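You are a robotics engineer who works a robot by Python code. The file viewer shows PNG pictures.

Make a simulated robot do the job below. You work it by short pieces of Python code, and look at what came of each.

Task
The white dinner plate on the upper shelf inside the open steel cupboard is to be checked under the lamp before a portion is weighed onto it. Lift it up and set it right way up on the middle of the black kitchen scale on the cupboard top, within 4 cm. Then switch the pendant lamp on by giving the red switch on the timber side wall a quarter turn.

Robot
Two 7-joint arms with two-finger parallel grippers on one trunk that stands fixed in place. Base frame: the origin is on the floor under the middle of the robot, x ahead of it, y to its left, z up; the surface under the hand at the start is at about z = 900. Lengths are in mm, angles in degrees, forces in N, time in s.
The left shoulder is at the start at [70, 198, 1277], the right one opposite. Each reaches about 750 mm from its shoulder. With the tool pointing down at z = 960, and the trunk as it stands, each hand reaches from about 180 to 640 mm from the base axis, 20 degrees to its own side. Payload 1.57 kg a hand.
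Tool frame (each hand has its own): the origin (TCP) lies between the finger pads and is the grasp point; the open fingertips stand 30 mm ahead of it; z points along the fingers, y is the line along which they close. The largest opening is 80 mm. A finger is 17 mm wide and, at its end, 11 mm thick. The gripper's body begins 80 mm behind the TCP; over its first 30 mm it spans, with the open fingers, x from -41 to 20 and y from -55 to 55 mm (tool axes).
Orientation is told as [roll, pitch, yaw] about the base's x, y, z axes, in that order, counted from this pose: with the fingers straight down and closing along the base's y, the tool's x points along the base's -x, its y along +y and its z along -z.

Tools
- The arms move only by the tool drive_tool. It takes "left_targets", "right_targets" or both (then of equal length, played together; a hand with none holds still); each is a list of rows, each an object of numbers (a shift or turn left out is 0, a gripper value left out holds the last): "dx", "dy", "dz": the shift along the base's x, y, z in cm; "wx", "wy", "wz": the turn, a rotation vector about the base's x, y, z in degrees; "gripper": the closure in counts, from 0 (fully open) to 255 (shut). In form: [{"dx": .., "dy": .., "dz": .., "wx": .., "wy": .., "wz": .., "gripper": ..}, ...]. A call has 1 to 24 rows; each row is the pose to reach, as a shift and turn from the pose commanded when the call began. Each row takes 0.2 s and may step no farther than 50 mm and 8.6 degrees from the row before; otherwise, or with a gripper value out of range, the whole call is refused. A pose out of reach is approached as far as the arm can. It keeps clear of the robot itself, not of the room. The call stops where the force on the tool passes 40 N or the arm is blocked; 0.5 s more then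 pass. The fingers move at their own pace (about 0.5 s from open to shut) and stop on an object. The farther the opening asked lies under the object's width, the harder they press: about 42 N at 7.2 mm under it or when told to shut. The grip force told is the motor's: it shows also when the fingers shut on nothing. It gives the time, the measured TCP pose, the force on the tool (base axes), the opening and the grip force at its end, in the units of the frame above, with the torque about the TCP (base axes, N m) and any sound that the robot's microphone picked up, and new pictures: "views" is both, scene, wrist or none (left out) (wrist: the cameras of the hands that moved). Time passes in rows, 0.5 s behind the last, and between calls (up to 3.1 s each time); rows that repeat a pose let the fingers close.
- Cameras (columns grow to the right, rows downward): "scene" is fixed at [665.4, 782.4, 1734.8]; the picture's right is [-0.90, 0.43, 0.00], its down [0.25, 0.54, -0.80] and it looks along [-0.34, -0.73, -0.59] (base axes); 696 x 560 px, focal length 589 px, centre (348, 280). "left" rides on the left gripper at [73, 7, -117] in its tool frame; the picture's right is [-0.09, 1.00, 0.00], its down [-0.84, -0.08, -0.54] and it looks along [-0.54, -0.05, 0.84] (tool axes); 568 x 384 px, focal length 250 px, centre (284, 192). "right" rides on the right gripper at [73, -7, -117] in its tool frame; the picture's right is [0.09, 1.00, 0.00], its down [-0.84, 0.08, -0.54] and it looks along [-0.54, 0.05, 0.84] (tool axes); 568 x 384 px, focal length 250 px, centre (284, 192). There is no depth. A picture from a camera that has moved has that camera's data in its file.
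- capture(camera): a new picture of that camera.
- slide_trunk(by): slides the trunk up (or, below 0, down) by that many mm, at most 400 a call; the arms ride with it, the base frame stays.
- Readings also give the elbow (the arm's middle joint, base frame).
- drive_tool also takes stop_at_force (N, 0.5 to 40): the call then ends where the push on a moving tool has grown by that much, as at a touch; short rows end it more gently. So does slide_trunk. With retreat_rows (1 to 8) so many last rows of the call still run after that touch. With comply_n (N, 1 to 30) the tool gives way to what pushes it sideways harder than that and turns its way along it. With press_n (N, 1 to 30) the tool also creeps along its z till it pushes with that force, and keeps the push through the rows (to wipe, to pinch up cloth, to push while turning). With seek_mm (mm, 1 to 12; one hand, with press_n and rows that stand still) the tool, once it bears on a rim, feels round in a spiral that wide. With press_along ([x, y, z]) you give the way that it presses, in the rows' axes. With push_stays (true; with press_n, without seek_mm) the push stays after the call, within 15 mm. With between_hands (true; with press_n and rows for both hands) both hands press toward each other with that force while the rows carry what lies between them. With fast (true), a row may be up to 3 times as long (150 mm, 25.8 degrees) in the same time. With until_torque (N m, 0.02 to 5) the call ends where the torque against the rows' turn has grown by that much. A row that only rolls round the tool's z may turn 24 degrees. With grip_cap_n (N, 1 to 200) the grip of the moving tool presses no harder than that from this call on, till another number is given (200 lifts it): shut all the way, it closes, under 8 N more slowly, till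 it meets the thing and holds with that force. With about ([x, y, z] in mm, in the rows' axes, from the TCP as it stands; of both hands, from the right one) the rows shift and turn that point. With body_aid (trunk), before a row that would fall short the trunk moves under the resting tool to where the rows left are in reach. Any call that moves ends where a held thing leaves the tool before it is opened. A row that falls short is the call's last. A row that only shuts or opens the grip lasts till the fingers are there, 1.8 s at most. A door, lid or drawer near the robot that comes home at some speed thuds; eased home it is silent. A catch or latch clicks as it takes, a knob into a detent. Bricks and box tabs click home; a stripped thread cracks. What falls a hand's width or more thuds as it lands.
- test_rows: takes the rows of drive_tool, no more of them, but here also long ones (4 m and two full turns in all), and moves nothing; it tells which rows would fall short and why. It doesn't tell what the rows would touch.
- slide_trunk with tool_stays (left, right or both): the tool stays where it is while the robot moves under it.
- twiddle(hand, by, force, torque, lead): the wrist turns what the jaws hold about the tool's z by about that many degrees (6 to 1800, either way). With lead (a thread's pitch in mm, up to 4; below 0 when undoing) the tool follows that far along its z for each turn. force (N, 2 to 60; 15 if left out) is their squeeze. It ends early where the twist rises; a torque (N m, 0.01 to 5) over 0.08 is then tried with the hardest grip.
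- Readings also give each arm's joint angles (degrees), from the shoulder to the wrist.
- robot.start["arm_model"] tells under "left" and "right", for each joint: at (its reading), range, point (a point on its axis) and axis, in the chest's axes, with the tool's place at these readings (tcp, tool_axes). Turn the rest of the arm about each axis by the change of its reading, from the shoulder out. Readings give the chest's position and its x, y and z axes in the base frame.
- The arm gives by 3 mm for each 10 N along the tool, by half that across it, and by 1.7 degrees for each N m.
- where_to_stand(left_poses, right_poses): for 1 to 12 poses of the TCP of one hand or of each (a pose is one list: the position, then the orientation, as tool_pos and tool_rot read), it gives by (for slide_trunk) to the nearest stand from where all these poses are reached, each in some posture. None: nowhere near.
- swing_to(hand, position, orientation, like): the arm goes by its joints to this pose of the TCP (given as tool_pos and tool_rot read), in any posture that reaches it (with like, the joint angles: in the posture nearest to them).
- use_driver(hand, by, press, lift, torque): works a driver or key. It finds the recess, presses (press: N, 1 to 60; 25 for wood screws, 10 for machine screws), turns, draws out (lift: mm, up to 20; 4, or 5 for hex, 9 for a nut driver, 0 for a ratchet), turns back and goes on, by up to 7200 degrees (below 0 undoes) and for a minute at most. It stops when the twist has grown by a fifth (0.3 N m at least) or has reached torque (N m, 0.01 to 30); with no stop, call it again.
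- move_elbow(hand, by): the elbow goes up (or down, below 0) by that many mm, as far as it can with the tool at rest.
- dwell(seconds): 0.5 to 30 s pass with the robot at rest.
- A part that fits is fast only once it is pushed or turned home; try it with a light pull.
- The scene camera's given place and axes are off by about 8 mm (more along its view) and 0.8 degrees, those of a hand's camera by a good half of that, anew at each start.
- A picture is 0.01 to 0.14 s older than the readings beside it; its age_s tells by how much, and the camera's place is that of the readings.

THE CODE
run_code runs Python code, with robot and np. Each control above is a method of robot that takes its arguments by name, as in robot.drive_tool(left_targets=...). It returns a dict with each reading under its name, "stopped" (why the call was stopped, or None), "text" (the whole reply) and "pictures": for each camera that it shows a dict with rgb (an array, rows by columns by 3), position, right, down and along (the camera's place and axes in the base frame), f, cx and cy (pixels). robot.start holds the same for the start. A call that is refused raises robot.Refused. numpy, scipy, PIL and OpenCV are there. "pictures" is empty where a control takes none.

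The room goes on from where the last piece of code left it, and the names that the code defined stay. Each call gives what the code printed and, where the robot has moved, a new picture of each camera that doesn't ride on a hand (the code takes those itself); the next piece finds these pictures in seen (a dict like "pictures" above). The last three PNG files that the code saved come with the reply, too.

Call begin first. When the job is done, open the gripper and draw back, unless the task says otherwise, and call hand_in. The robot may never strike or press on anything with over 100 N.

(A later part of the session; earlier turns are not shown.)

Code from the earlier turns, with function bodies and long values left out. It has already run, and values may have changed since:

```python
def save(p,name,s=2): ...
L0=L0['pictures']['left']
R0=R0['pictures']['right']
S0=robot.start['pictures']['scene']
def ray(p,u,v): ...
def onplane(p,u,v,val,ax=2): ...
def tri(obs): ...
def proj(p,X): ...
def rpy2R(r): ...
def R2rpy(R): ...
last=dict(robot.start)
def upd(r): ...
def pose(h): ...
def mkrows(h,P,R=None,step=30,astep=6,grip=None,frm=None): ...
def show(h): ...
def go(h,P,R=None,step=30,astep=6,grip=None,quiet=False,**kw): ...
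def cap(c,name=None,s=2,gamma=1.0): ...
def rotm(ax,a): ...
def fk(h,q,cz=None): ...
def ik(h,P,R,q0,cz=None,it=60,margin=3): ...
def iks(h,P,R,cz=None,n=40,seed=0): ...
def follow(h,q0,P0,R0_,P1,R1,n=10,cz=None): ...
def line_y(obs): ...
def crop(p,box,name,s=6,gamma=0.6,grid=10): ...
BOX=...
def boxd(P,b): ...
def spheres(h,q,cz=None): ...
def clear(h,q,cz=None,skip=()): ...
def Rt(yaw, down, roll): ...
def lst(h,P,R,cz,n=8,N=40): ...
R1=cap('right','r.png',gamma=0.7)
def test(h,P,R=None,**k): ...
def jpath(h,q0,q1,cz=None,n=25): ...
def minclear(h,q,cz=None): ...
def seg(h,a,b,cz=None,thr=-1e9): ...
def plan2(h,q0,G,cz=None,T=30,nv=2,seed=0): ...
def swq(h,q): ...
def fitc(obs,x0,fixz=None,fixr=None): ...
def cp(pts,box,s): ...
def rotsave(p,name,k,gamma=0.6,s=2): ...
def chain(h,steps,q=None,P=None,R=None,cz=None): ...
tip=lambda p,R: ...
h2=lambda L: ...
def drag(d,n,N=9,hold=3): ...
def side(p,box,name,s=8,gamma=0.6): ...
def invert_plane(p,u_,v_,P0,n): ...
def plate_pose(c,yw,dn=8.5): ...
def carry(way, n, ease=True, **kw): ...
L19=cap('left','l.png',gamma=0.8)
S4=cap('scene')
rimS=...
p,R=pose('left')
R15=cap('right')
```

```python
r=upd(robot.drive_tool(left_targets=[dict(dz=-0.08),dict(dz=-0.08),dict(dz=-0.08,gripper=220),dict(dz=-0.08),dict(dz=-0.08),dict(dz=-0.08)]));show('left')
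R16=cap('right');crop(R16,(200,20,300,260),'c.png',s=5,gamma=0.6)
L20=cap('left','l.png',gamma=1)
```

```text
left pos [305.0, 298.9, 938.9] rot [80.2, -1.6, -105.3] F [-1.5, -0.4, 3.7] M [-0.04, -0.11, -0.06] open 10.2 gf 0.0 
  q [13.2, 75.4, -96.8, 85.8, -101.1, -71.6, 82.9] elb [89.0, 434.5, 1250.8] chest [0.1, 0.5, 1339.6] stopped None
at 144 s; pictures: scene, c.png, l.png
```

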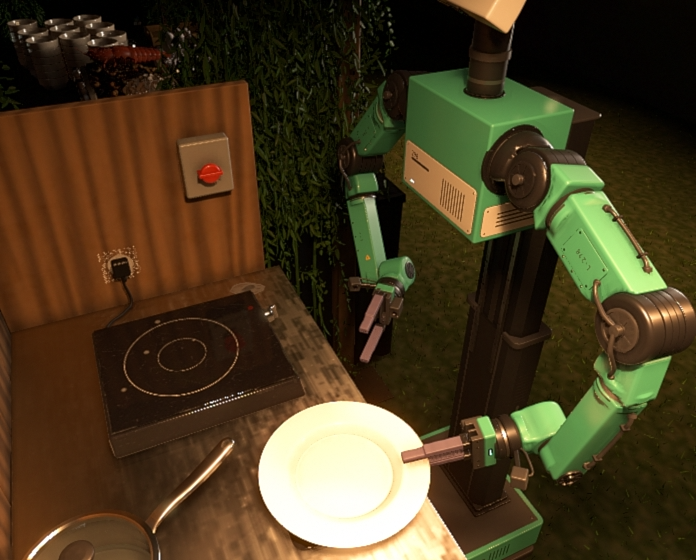

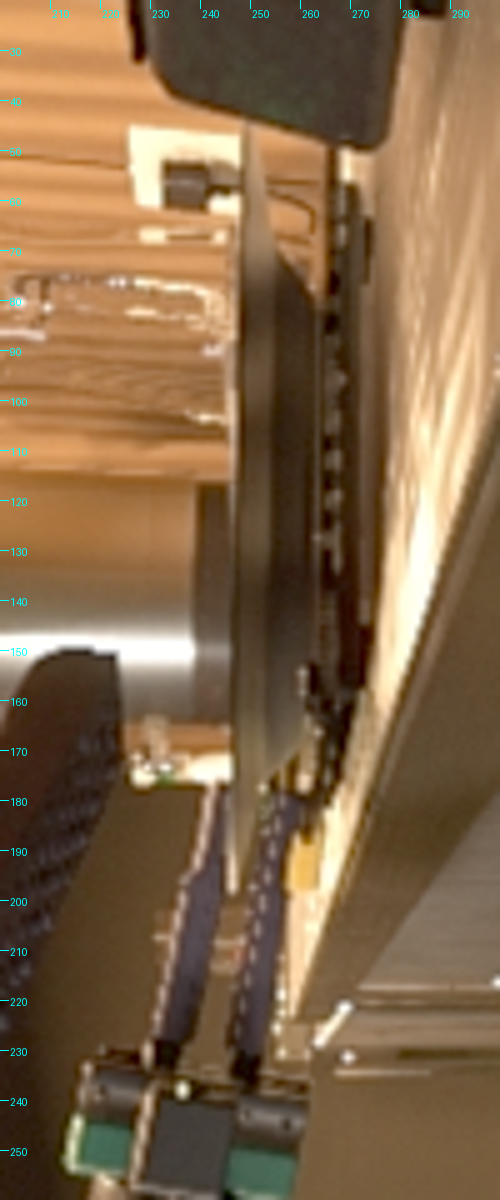

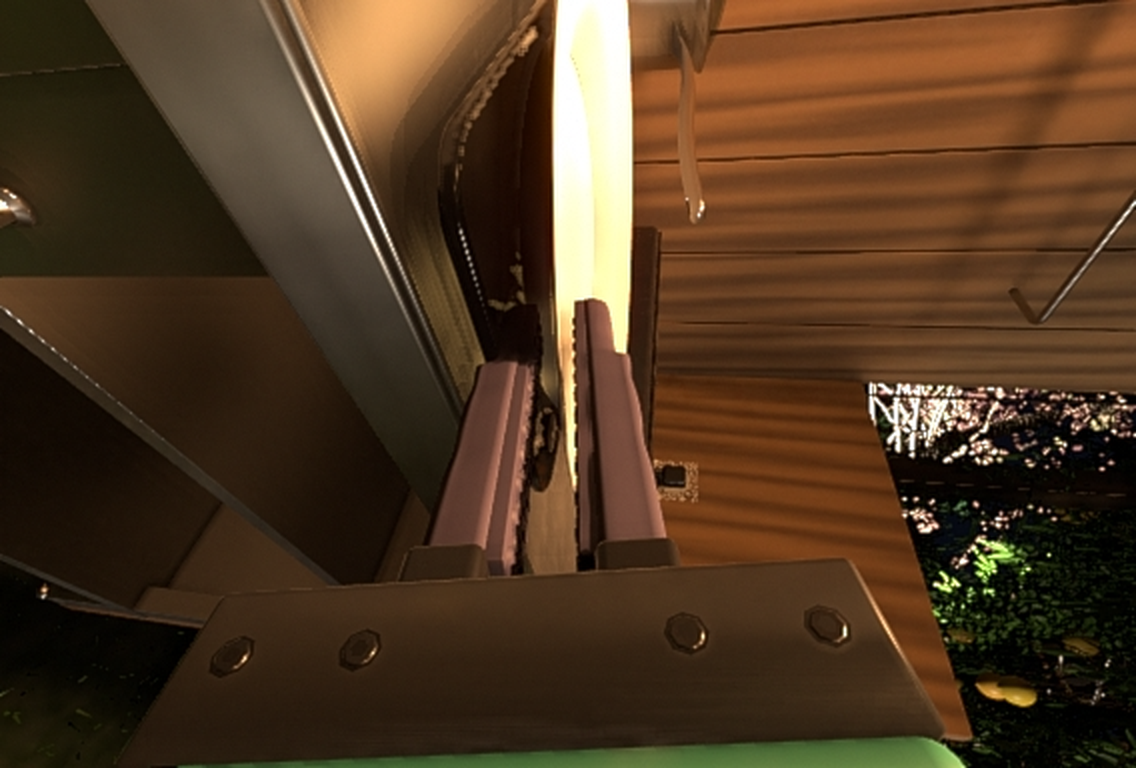

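```python
r=upd(robot.drive_tool(left_targets=[dict(dz=0.1),dict(dz=0.2),dict(dz=0.2),dict(dz=0.2),dict(dz=0.2)]));show('left')
r=upd(robot.dwell(seconds=1));show('left')
```

```text
left pos [306.4, 300.0, 939.6] rot [80.0, -1.7, -105.1] F [-0.5, 0.7, -0.1] M [-0.01, -0.01, 0.0] open 10.6 gf 0.0 
  q [13.2, 75.8, -96.7, 86.3, -101.0, -71.3, 82.7] elb [89.2, 432.9, 1250.5] chest [-0.3, 0.2, 1338.1] stopped None
left pos [306.4, 300.0, 939.6] rot [80.1, -1.7, -105.1] F [0.4, 0.8, -0.4] M [0.0, 0.0, 0.02] open 10.6 gf 0.1 
  q [13.2, 75.8, -96.7, 86.3, -101.1, -71.4, 82.7] elb [89.2, 432.9, 1250.5] chest [-0.3, 0.3, 1338.1] stopped None
at 146 s; pictures: scene
```

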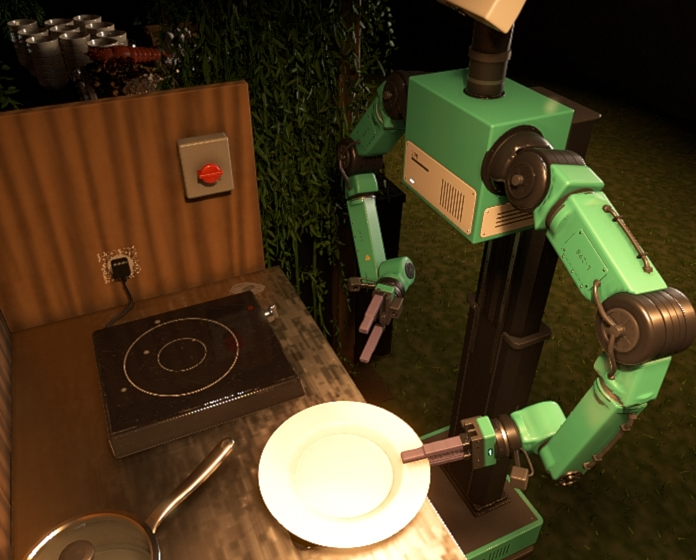

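```python
p,R=pose('left')
r=go('left',p-R[:,2]*75,R,step=5,stop_at_force=4)
L21=cap('left','l.png',gamma=0.6)
S5=cap('scene');crop(S5,(220,370,500,560),'c.png',s=4,gamma=1,grid=20)
```

```text
left pos [234.7, 320.4, 952.9] rot [80.1, -1.7, -105.1] F [-1.0, 0.2, -0.3] M [0.03, -0.01, -0.01] open 10.6 gf 0.1 
  q [5.5, 79.7, -100.5, 87.3, -102.7, -83.0, 82.9] elb [71.6, 440.9, 1267.7] chest [-0.6, 0.4, 1338.1] stopped None
at 150 s; pictures: scene, l.png, c.png
```

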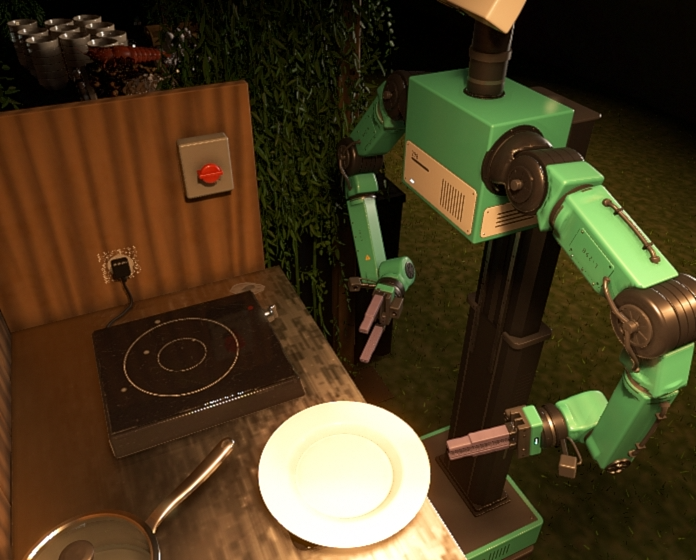

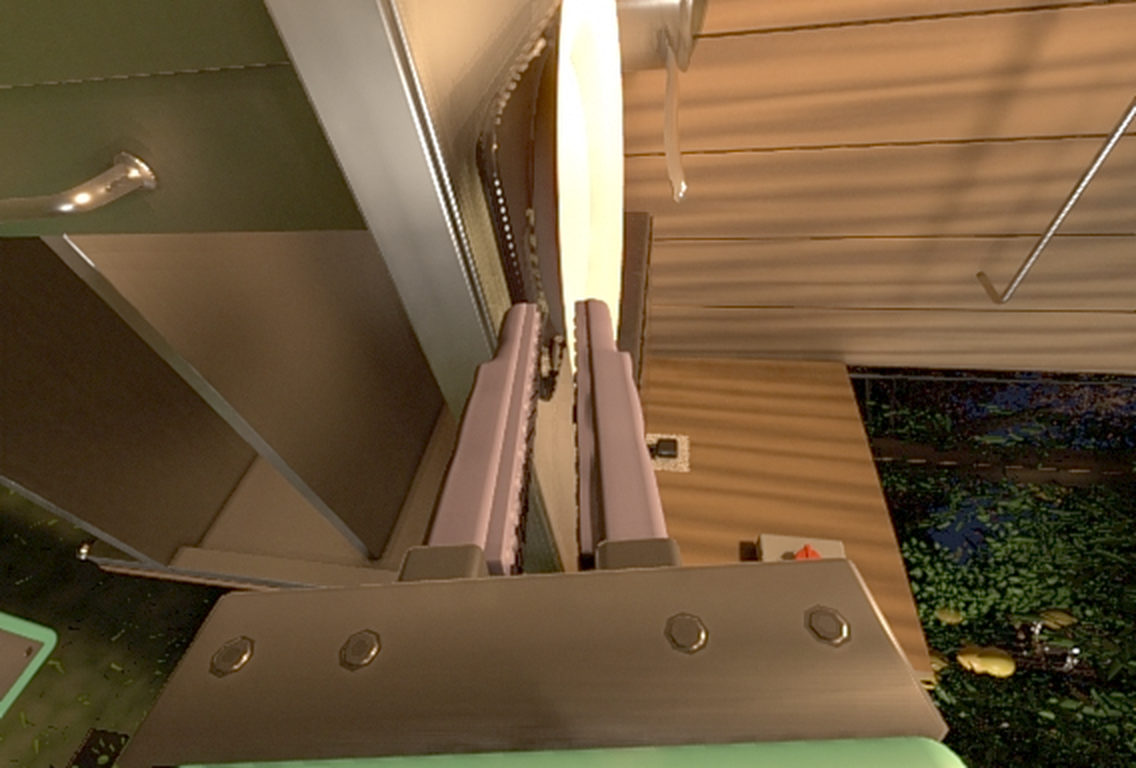

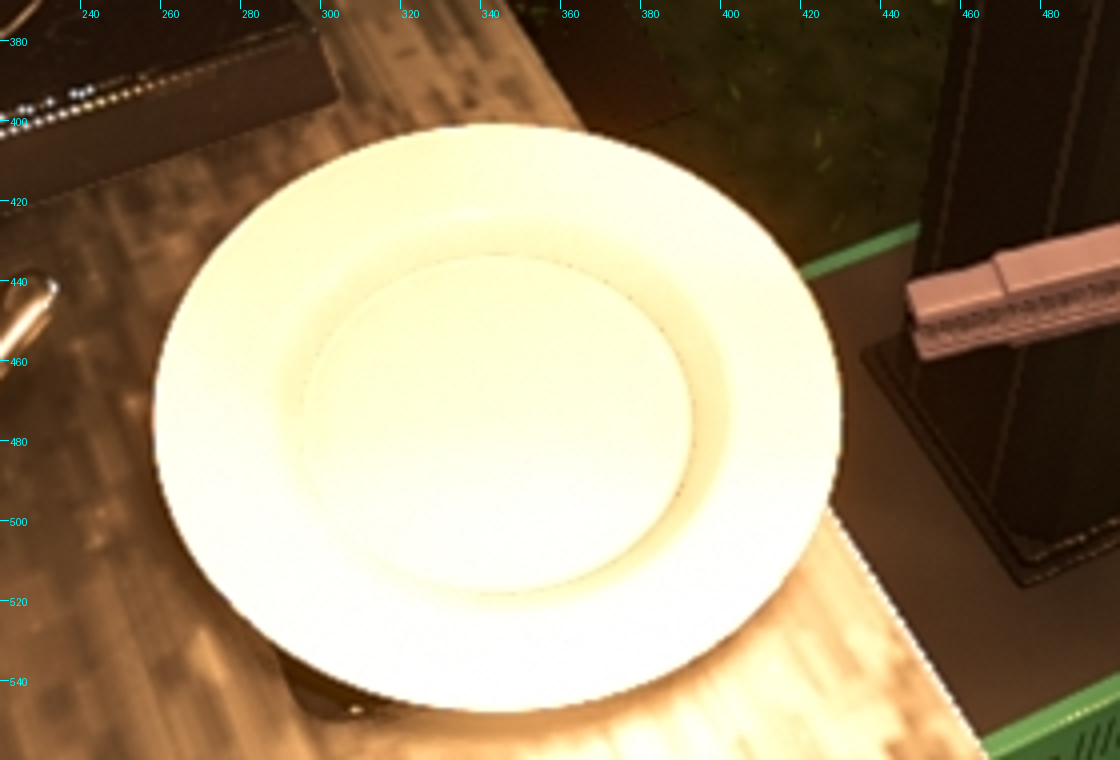

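```python
rimS=cp([(152,420),(175,320),(255,215),(370,147),(500,124),(650,152),(770,240),(842,420),(810,535),(715,640),(600,698),(490,712),(350,688),(240,615),(175,520)],(220,370),4)
print('plate',fitc([(S5,rimS)],[425,268,942,133],fixz=943))
sc=np.array([onplane(S0,uv[0]/2,uv[1]/2,917) for uv in [(765,840),(855,995),(600,1103),(524,925)]]);print('scale',sc.mean(0))
test('right',[240,-180,1010],Rt(10,-15,90))
go('right',[240,-180,1010],Rt(10,-15,90),step=20)
R17=cap('right');rotsave(R17,'r.png',-1,gamma=0.6)
```

```text
plate (array([425. , 259.8, 942. , 135.2]), np.float64(0.45552288105030514))
scale [428.  265.1 917. ]
  T: every row is in reach
right pos [239.1, -180.3, 1008.6] rot [-104.9, 0.2, 100.3] F [-0.3, 0.2, 0.7] M [0.0, 0.01, 0.0] open 80.0 gf 0.1 
  q [-6.8, 57.3, -83.4, 90.1, -110.3, -96.3, 57.9] elb [54.5, -395.7, 1181.1] chest [1.6, 0.3, 1339.3] stopped None
at 152 s; pictures: scene, r.png
```

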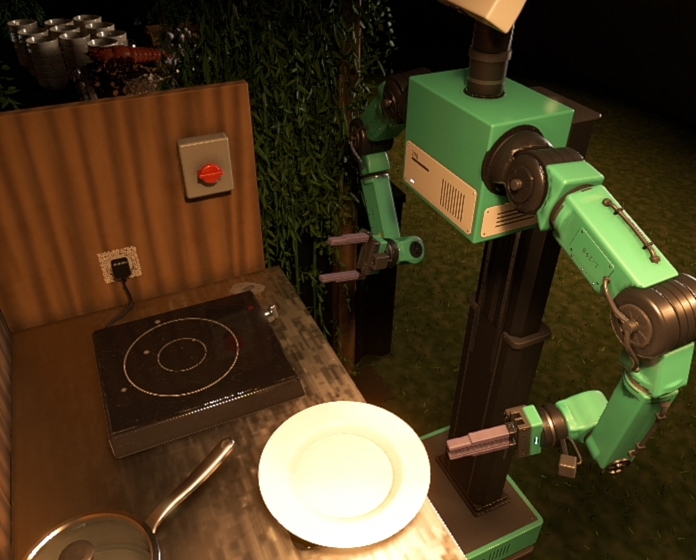

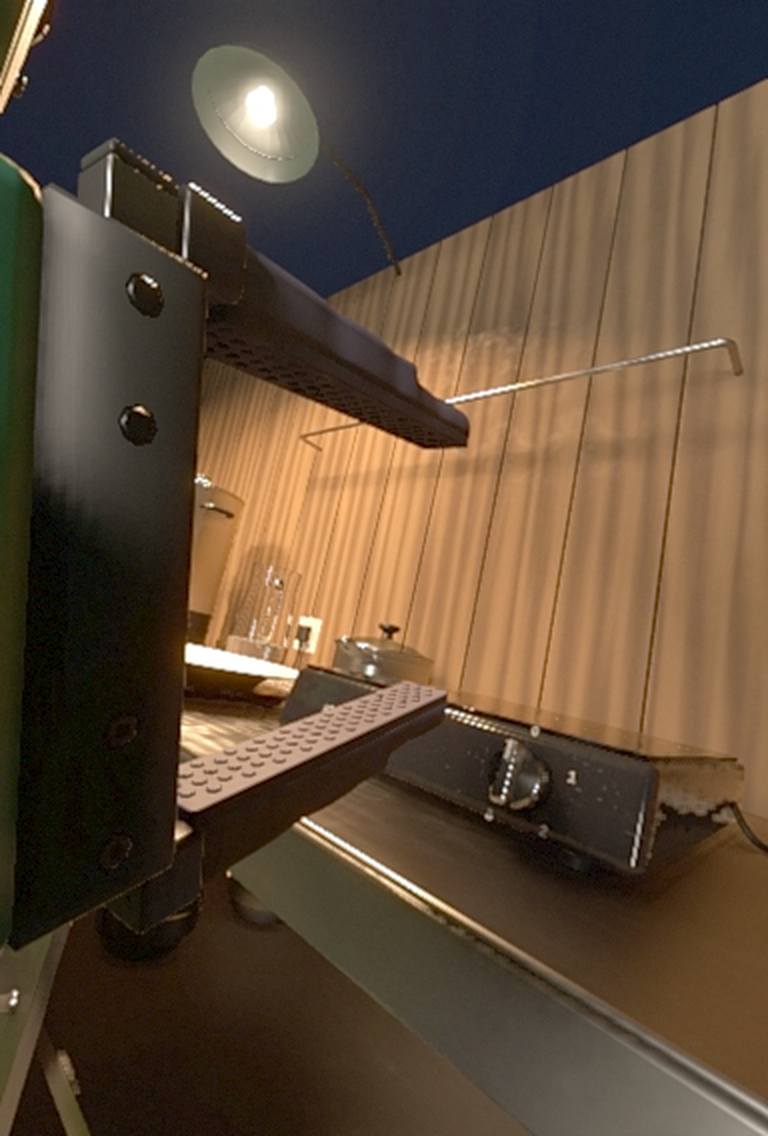

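```python
print(ray(R17,52.5,254))
test('left',[240,300,1080],Rt(-15,-18,-90))
go('left',[240,300,1080],Rt(-15,-18,-90),step=20,grip=0)
L22=cap('left');rotsave(L22,'l.png',1,gamma=0.5)
```

```text
(array([ 138.9, -271.9,  985.2]), array([0.2, 0.7, 0.7]))
  T: every row is in reach
left pos [238.7, 298.4, 1080.6] rot [107.9, 0.0, -105.0] F [-0.2, 0.0, 0.0] M [-0.01, 0.02, 0.02] open 79.5 gf 0.2 
  q [5.0, 84.4, -96.4, 98.3, -108.6, -105.3, 75.7] elb [72.6, 441.0, 1284.7] chest [1.7, 0.3, 1339.3] stopped None
at 154 s; pictures: scene, l.png
```

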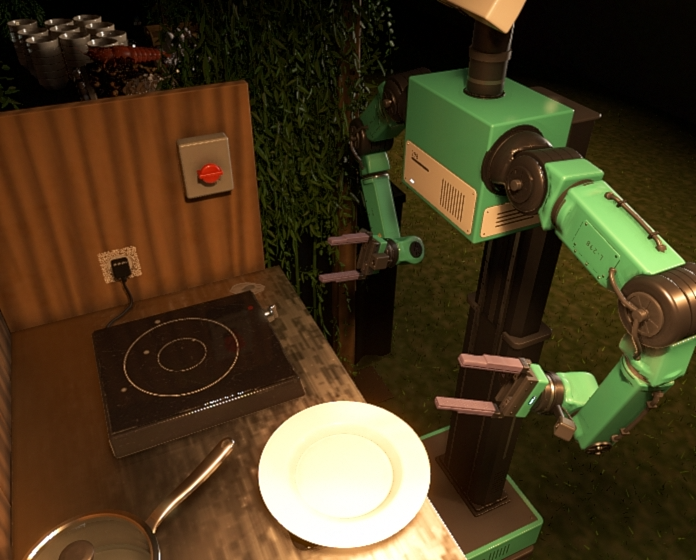

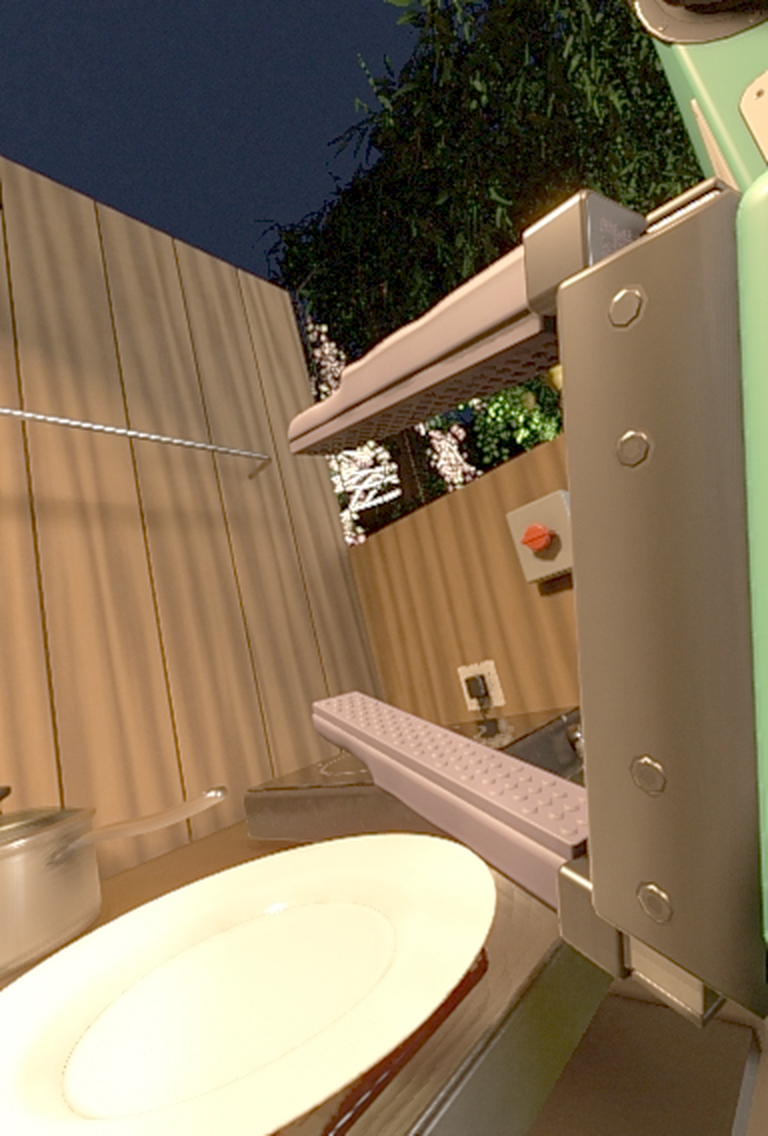

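```python
BOX['plate']=(290,562,130,402,900,946)
cz=last['chest position'][2]
q=chain('left',[([370,150,1170],Rt(-45,0,-90),cz),([455,-130,1207],Rt(-90,0,-90),cz),([455,-275,1207],Rt(-90,0,-90),cz),([455,-275,1207],Rt(-90,0,0),cz)])
chain('left',[([455,-275,1207],Rt(-90,0,-90),cz),([455,-275,1207],Rt(-90,0,-180),cz)],q=q,P=np.array([455,-275,1207.]),R=Rt(-90,0,0))
print(tri([(L0,135/2,420/2),(R0,580/2,318/2),(S0,420/2,349/2),(R1,539/2,436/2),(L19,816/2,47/2)]))
```

```text
[ 370  150 1170] 1339.3 True [  24.  100.  -66.  128. -123.  -39.  100.] e [  71.  450. 1363.] w [ 222.  299. 1170.] (118, 'plate', 'body')
[ 455 -130 1207] 1339.3 True [  88.   29. -103.   85. -161.  -36.  157.] e [ 301.  295. 1327.] w [ 455.   80. 1207.] (136, 'chest', 'upper')
[ 455 -275 1207] 1339.3 True [  85.   -1. -100.   60. -161.  -30.  159.] e [ 317.  167. 1313.] w [ 455.  -65. 1207.] (84, 'chest', 'upper')
[ 455 -275 1207] 1339.3 True [  85.   -1. -100.   60. -161.  -30.   69.] e [ 317.  167. 1313.] w [ 455.  -65. 1207.] (84, 'chest', 'upper')
[ 455 -275 1207] 1339.3 True [  92.   -5. -113.   55. -139.  -36.  149.] e [ 316.  152. 1336.] w [ 455.  -65. 1207.] (80, 'chest', 'upper')
[ 455 -275 1207] 1339.3 False [ 108.  -14. -144.   82.  -52.  -51.  169.] e [ 302.  124. 1394.] w [ 347.  -72. 1189.] (62, 'chest', 'upper')
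(array([ 457.1, -299.6, 1202.3]), array([6. , 1.6, 4.6, 5.1, 7.2]))
at 154 s; pictures: none, as the robot has not moved
```

```python
cz=last['chest position'][2]
q=chain('left',[([380,160,1170],Rt(-35,5,0),cz),([455,-60,1207],Rt(-80,0,30),cz),([455,-200,1207],Rt(-90,0,90),cz)])
test('left',[380,160,1170],Rt(-35,5,0))
go('left',[380,160,1170],Rt(-35,5,0),step=20)
test('left',[455,-60,1207],Rt(-80,0,30))
```

```text
[ 380  160 1170] 1339.3 True [  28.  103.  -72.  133. -104.  -35.   -9.] e [  63.  449. 1369.] w [ 209.  280. 1188.] (107, 'plate', 'body')
[ 455  -60 1207] 1339.3 True [  86.   46. -100.  100. -161.  -28.   33.] e [ 260.  362. 1321.] w [ 419.  147. 1207.] (127, 'chest', 'wrist')
[ 455 -200 1207] 1339.3 True [  86.   15. -100.   76. -161.  -31.  -23.] e [ 316.  240. 1318.] w [ 455.   10. 1207.] (113, 'chest', 'upper')
  T: every row is in reach
left pos [382.9, 159.1, 1170.8] rot [-2.7, 85.1, 142.2] F [-0.6, 0.3, 1.1] M [0.0, 0.02, 0.03] open 79.5 gf 0.1 
  q [29.0, 103.3, -73.0, 133.1, -104.1, -34.3, -7.7] elb [61.4, 448.7, 1369.9] chest [0.6, 2.0, 1337.2] stopped None
  T: every row is in reach
at 158 s; pictures: scene
```

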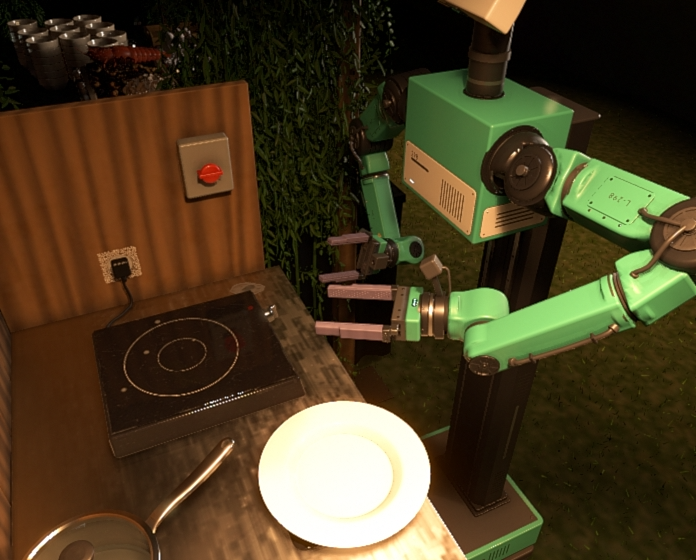

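```python
cz=last['chest position'][2]
q=chain('left',[([420,130,1330],Rt(-30,-55,90),cz),([420,130,1330],Rt(-30,-55,0),cz),([420,130,1330],Rt(-30,-55,-90),cz)])
test('left',[420,130,1330],Rt(-30,-55,90))
go('left',[420,130,1330],Rt(-30,-55,90),astep=7)
L23=cap('left');rotsave(L23,'l.png',-1,gamma=0.5)
go('left',[420,130,1330],Rt(-30,-55,0),astep=8)
go('left',[420,130,1330],Rt(-30,-55,-90),astep=8)
L24=cap('left');rotsave(L24,'l2.png',1,gamma=0.5)
```

```text
[ 420  130 1330] 1337.2 True [  41.   65.  -72.  112. -108.  -74. -109.] e [ 160.  416. 1244.] w [ 316.  190. 1158.] (77, 'chest', 'wrist')
[ 420  130 1330] 1337.2 True [  45.   65.  -77.  112. -107.  -75.  -19.] e [ 164.  416. 1250.] w [ 316.  190. 1158.] (146, 'chest', 'cam')
[ 420  130 1330] 1337.2 True [  49.   65.  -82.  112. -106.  -77.   70.] e [ 169.  417. 1256.] w [ 316.  190. 1158.] (151, 'chest', 'wrist')
  T: every row is in reach
left pos [420.9, 131.1, 1329.5] rot [-145.1, 0.5, 60.0] F [0.0, 0.0, 0.8] M [-0.02, 0.0, 0.05] open 79.5 gf 0.1 
  q [40.4, 65.8, -72.2, 113.0, -108.1, -74.7, -108.5] elb [160.8, 415.7, 1247.2] chest [2.3, 0.4, 1337.8] stopped None
left pos [417.7, 131.2, 1330.2] rot [-179.6, 34.7, -29.7] F [0.0, -0.6, 0.4] M [-0.02, 0.02, 0.01] open 79.5 gf 0.1 
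  q [44.6, 66.4, -77.0, 112.9, -107.5, -76.3, -18.9] elb [162.3, 414.6, 1254.7] chest [1.3, 1.0, 1337.7] stopped None
left pos [419.9, 129.1, 1328.8] rot [144.9, -0.4, -120.3] F [0.2, 0.2, 0.5] M [0.03, -0.03, 0.01] open 79.5 gf 0.1 
  q [46.4, 65.8, -79.1, 112.7, -106.4, -76.4, 70.8] elb [166.1, 415.9, 1254.1] chest [1.1, 1.1, 1337.7] stopped None
at 169 s; pictures: scene, l.png, l2.png
```

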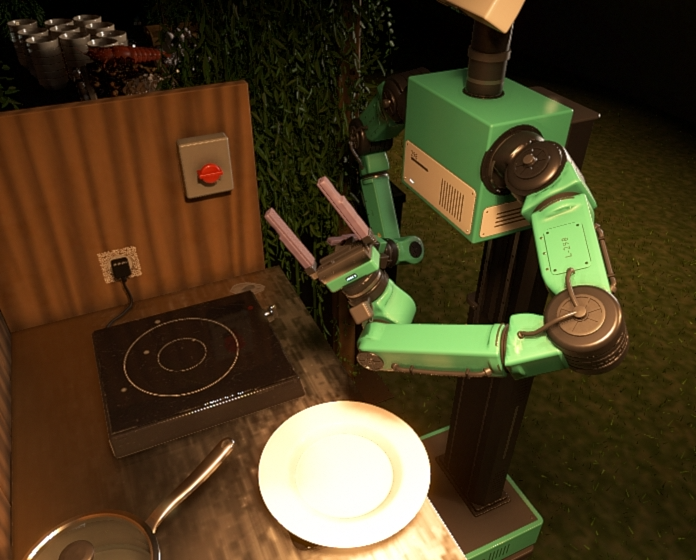

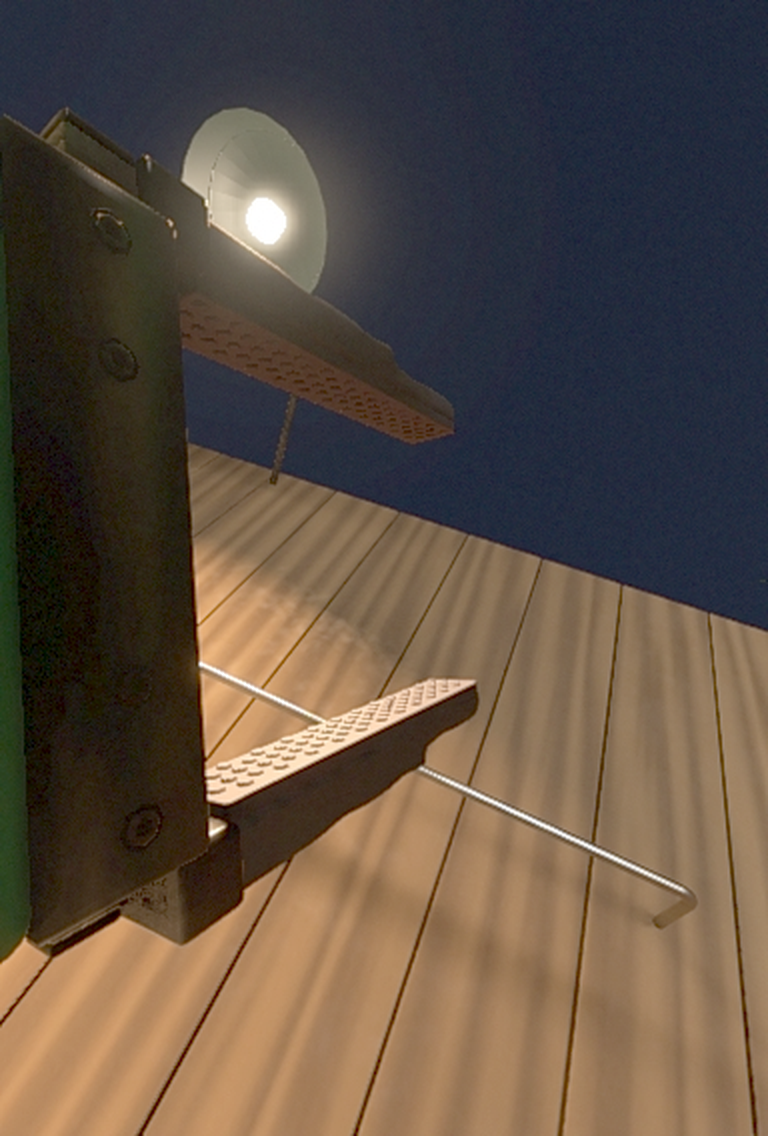

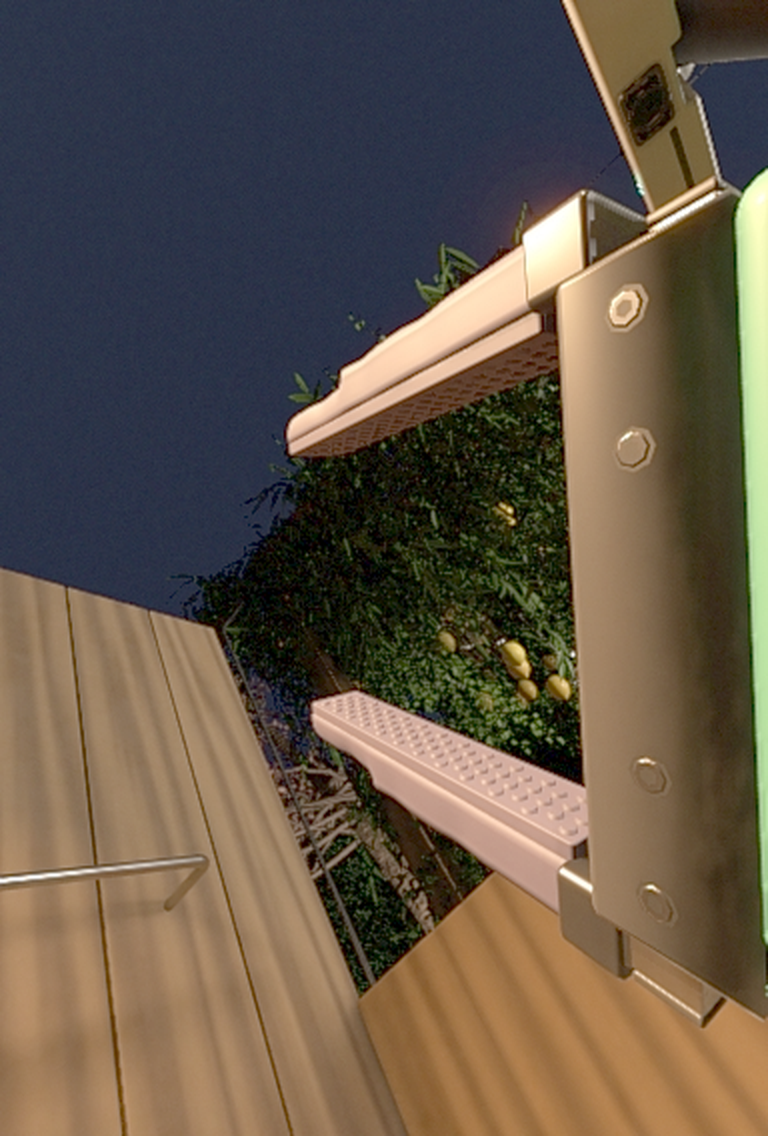

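```python
print('lamp',tri([(R17,52.5,254),(L23,220/2,384-266/2)]))
go('left',[420,200,1300],Rt(-5,-45,0),astep=8)
test('left',[420,300,1290],Rt(25,-40,90))
go('left',[420,300,1290],Rt(25,-40,90),astep=8)
L25=cap('left');rotsave(L25,'l.png',-1,gamma=0.6)
```

```text
lamp (array([ 439.6,  607.5, 1965. ]), array([0.2, 0.2]))
left pos [419.9, 200.5, 1298.9] rot [-179.8, 45.3, -4.3] F [0.1, 0.4, 0.9] M [-0.05, 0.03, 0.01] open 79.5 gf 0.0 
  q [35.9, 75.0, -77.9, 119.7, -92.7, -83.5, -41.2] elb [130.3, 433.6, 1272.8] chest [2.2, 0.4, 1340.1] stopped None
  T: every row is in reach
left pos [419.1, 300.7, 1290.7] rot [-129.8, -0.1, 114.7] F [0.0, 0.8, 1.1] M [0.0, 0.0, 0.03] open 79.5 gf 0.1 
  q [37.1, 79.7, -81.8, 120.3, -75.2, -99.2, -146.2] elb [115.4, 439.1, 1282.1] chest [1.7, 0.7, 1338.4] stopped None
at 175 s; pictures: scene, l.png
```

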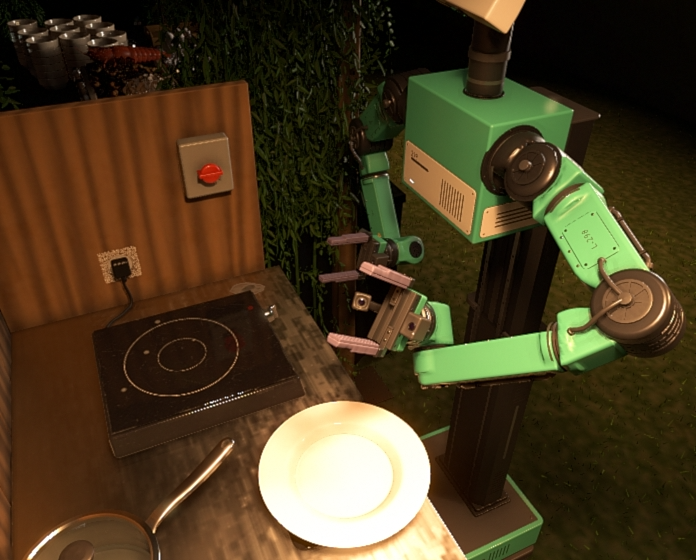

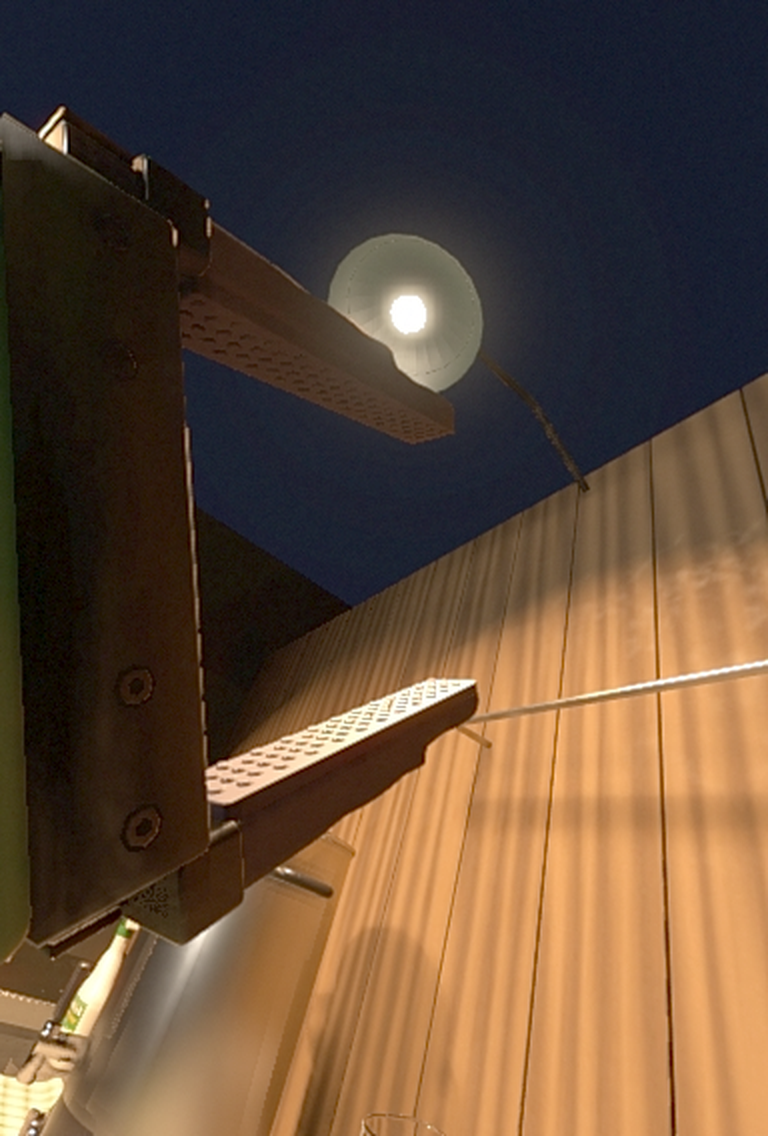

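```python
go('left',[420,200,1250],Rt(-15,-15,0),astep=8)
test('left',[455,-60,1215],Rt(-80,0,20))
go('left',[455,-60,1215],Rt(-80,0,20),step=25,astep=7)
test('left',[456,-190,1205],Rt(-90,0,0))
go('left',[456,-190,1205],Rt(-90,0,0),step=20,astep=7);print(clear('left',last['left_joint angles']))
L26=cap('left','l.png',gamma=0.7)
```

```text
left pos [419.9, 200.7, 1249.7] rot [-179.4, 75.2, -14.4] F [-0.3, -0.5, 0.7] M [0.01, -0.01, 0.0] open 79.5 gf 0.0 
  q [33.5, 96.4, -78.5, 133.9, -82.7, -58.7, -31.7] elb [77.1, 450.3, 1339.9] chest [1.6, 0.8, 1338.4] stopped None
  T: every row is in reach
left pos [456.7, -62.5, 1214.3] rot [-89.9, 70.1, 10.2] F [-0.5, -0.8, 0.5] M [0.02, -0.01, 0.0] open 79.5 gf 0.1 
  q [91.9, 45.7, -105.4, 100.2, -154.3, -28.9, 40.0] elb [266.9, 359.5, 1336.4] chest [2.9, -1.1, 1336.5] stopped None
  T: every row is in reach
left pos [456.6, -188.5, 1205.4] rot [132.5, 89.9, -137.4] F [-0.6, 0.2, 0.8] M [0.01, -0.02, 0.0] open 79.5 gf 0.1 
  q [95.1, 13.7, -114.7, 74.0, -139.0, -38.5, 54.7] elb [317.8, 232.8, 1348.9] chest [2.5, -1.6, 1339.2] stopped None
(111, 'chest', 'upper')
at 184 s; pictures: scene, l.png
```

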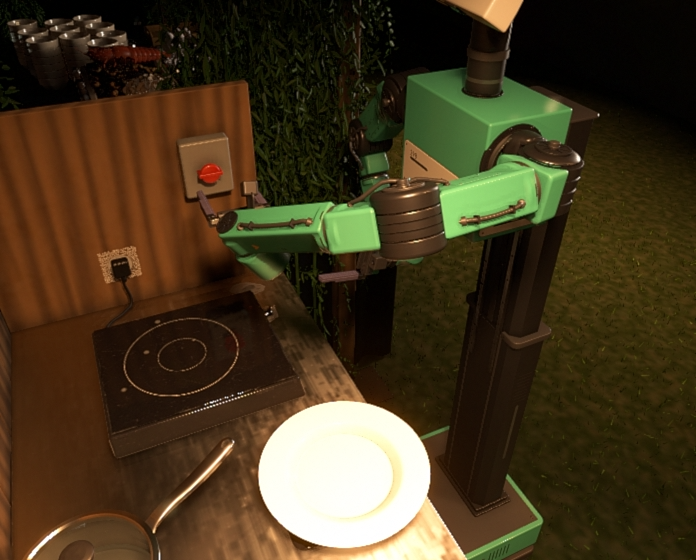

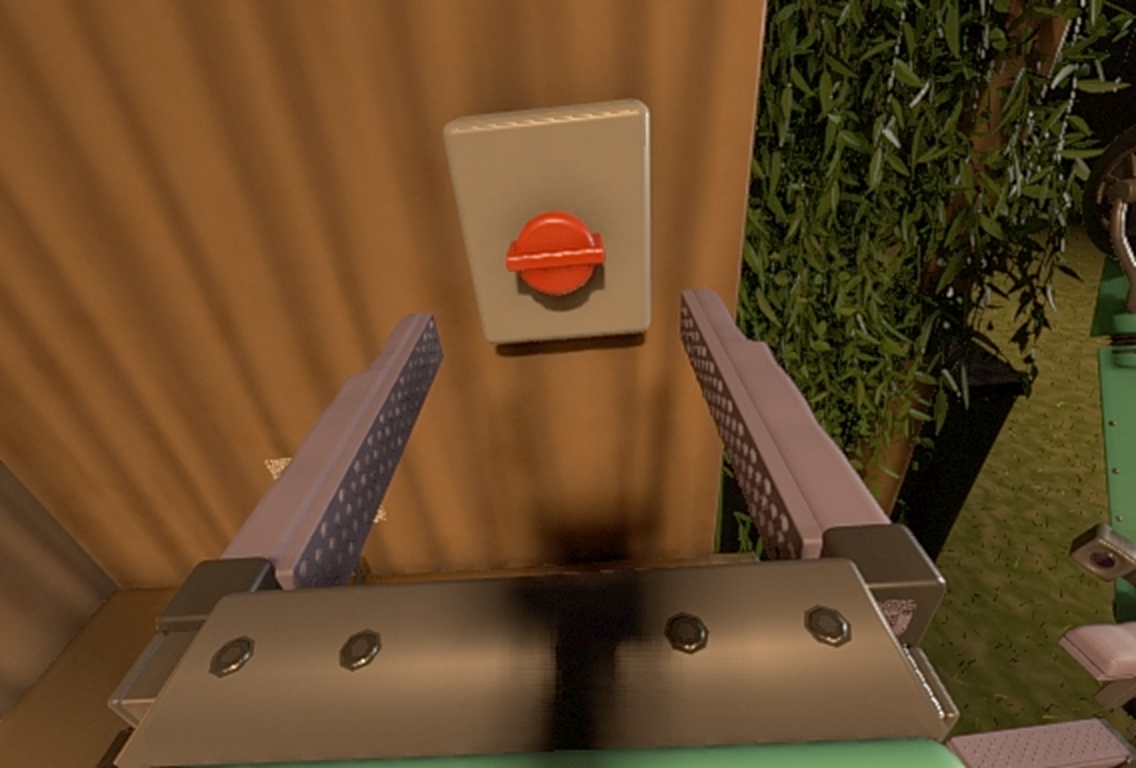

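```python
crop(L26,(240,90,320,170),'c1.png',s=10,gamma=0.8)
go('left',[456,-230,1205],Rt(-90,0,90),astep=7,grip=120)
L27=cap('left','l.png',gamma=0.7)
crop(L27,(240,90,320,180),'c2.png',s=10,gamma=0.8)
```

```text
left pos [454.7, -230.6, 1204.7] rot [-90.0, -0.2, -0.3] F [0.6, 0.0, 1.2] M [0.09, 0.05, 0.01] open 42.6 gf 0.1 
  q [92.2, 6.7, -110.3, 68.0, -143.0, -35.1, -32.2] elb [323.1, 200.3, 1340.5] chest [1.9, -2.1, 1337.9] stopped None
at 187 s; pictures: scene, c1.png, l.png, c2.png
```

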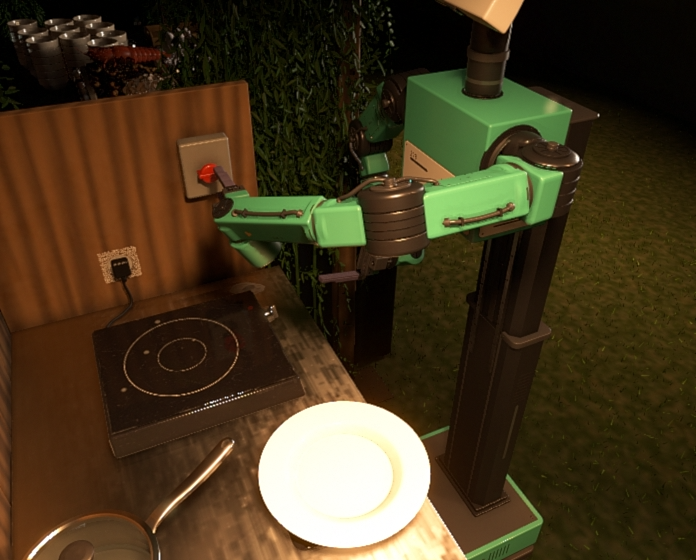

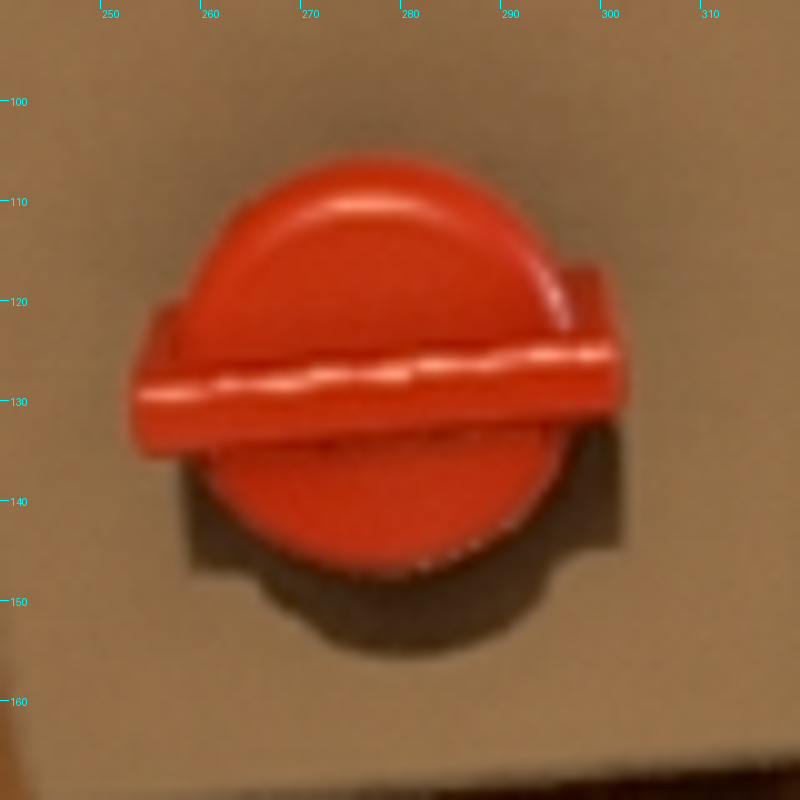

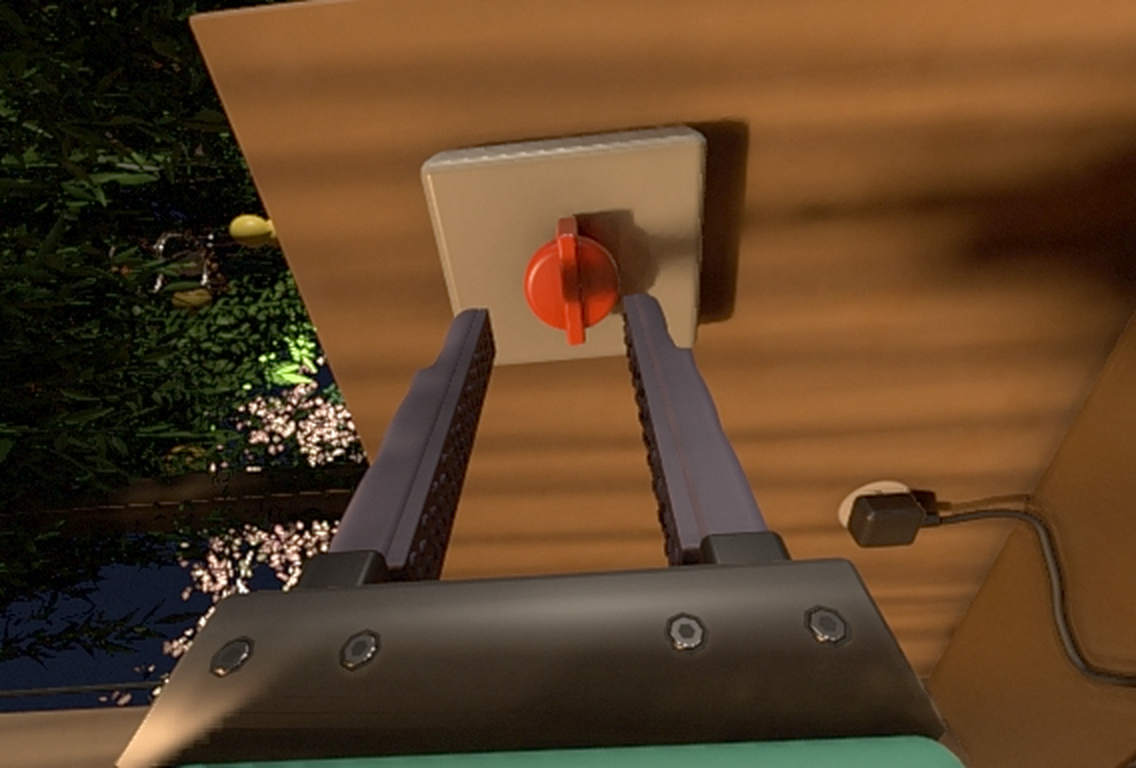

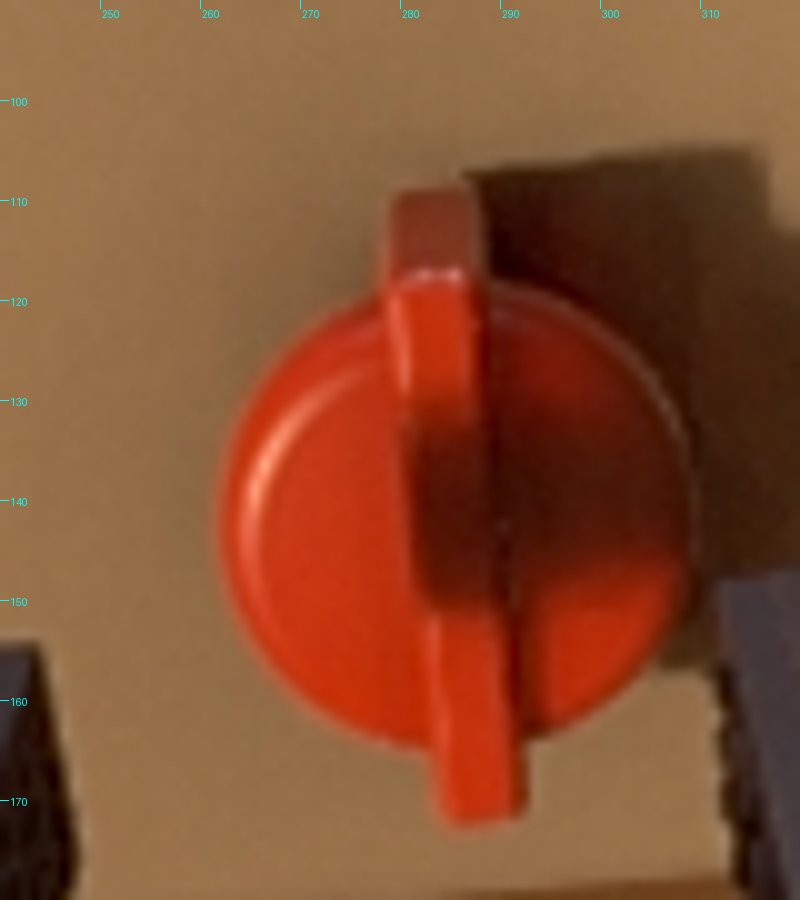

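```python
A=tri([(L26,253.5,132.3),(L27,288.2,172.3)]);B=tri([(L26,302.5,128.3),(L27,283.3,117.5)]);print(A,B)
p,R=pose('left')
for y in(-21.3,21.3):
    for x in(8.5,-8.5):print(y,x,proj(L27,p+R@[x,y,30]))
crop(L27,(220,135,340,195),'c1.png',s=10,gamma=0.5)
crop(R0,(245,120,305,195),'c2.png',s=12,gamma=0.7)
for uv in[(583,275),(578,362),(565,318),(530,315),(524,316)]: print(onplane(R0,uv[0]/2,uv[1]/2,1205))
```

```text
(array([ 484.4, -301.1, 1202.7]), array([3.5, 3.5])) (array([ 437.8, -300.4, 1202.4]), array([3.6, 3.6]))
-21.3 8.5 [251.5 155.9]
-21.3 -8.5 [255.6 179. ]
21.3 8.5 [318.6 150.3]
21.3 -8.5 [319. 174.]
[ 434.5 -299.2 1205. ]
[ 481.1 -296.8 1205. ]
[ 457.  -305.6 1205. ]
[ 457.  -322.6 1205. ]
[ 457.8 -325.5 1205. ]
at 187 s; pictures: c1.png, c2.png
```

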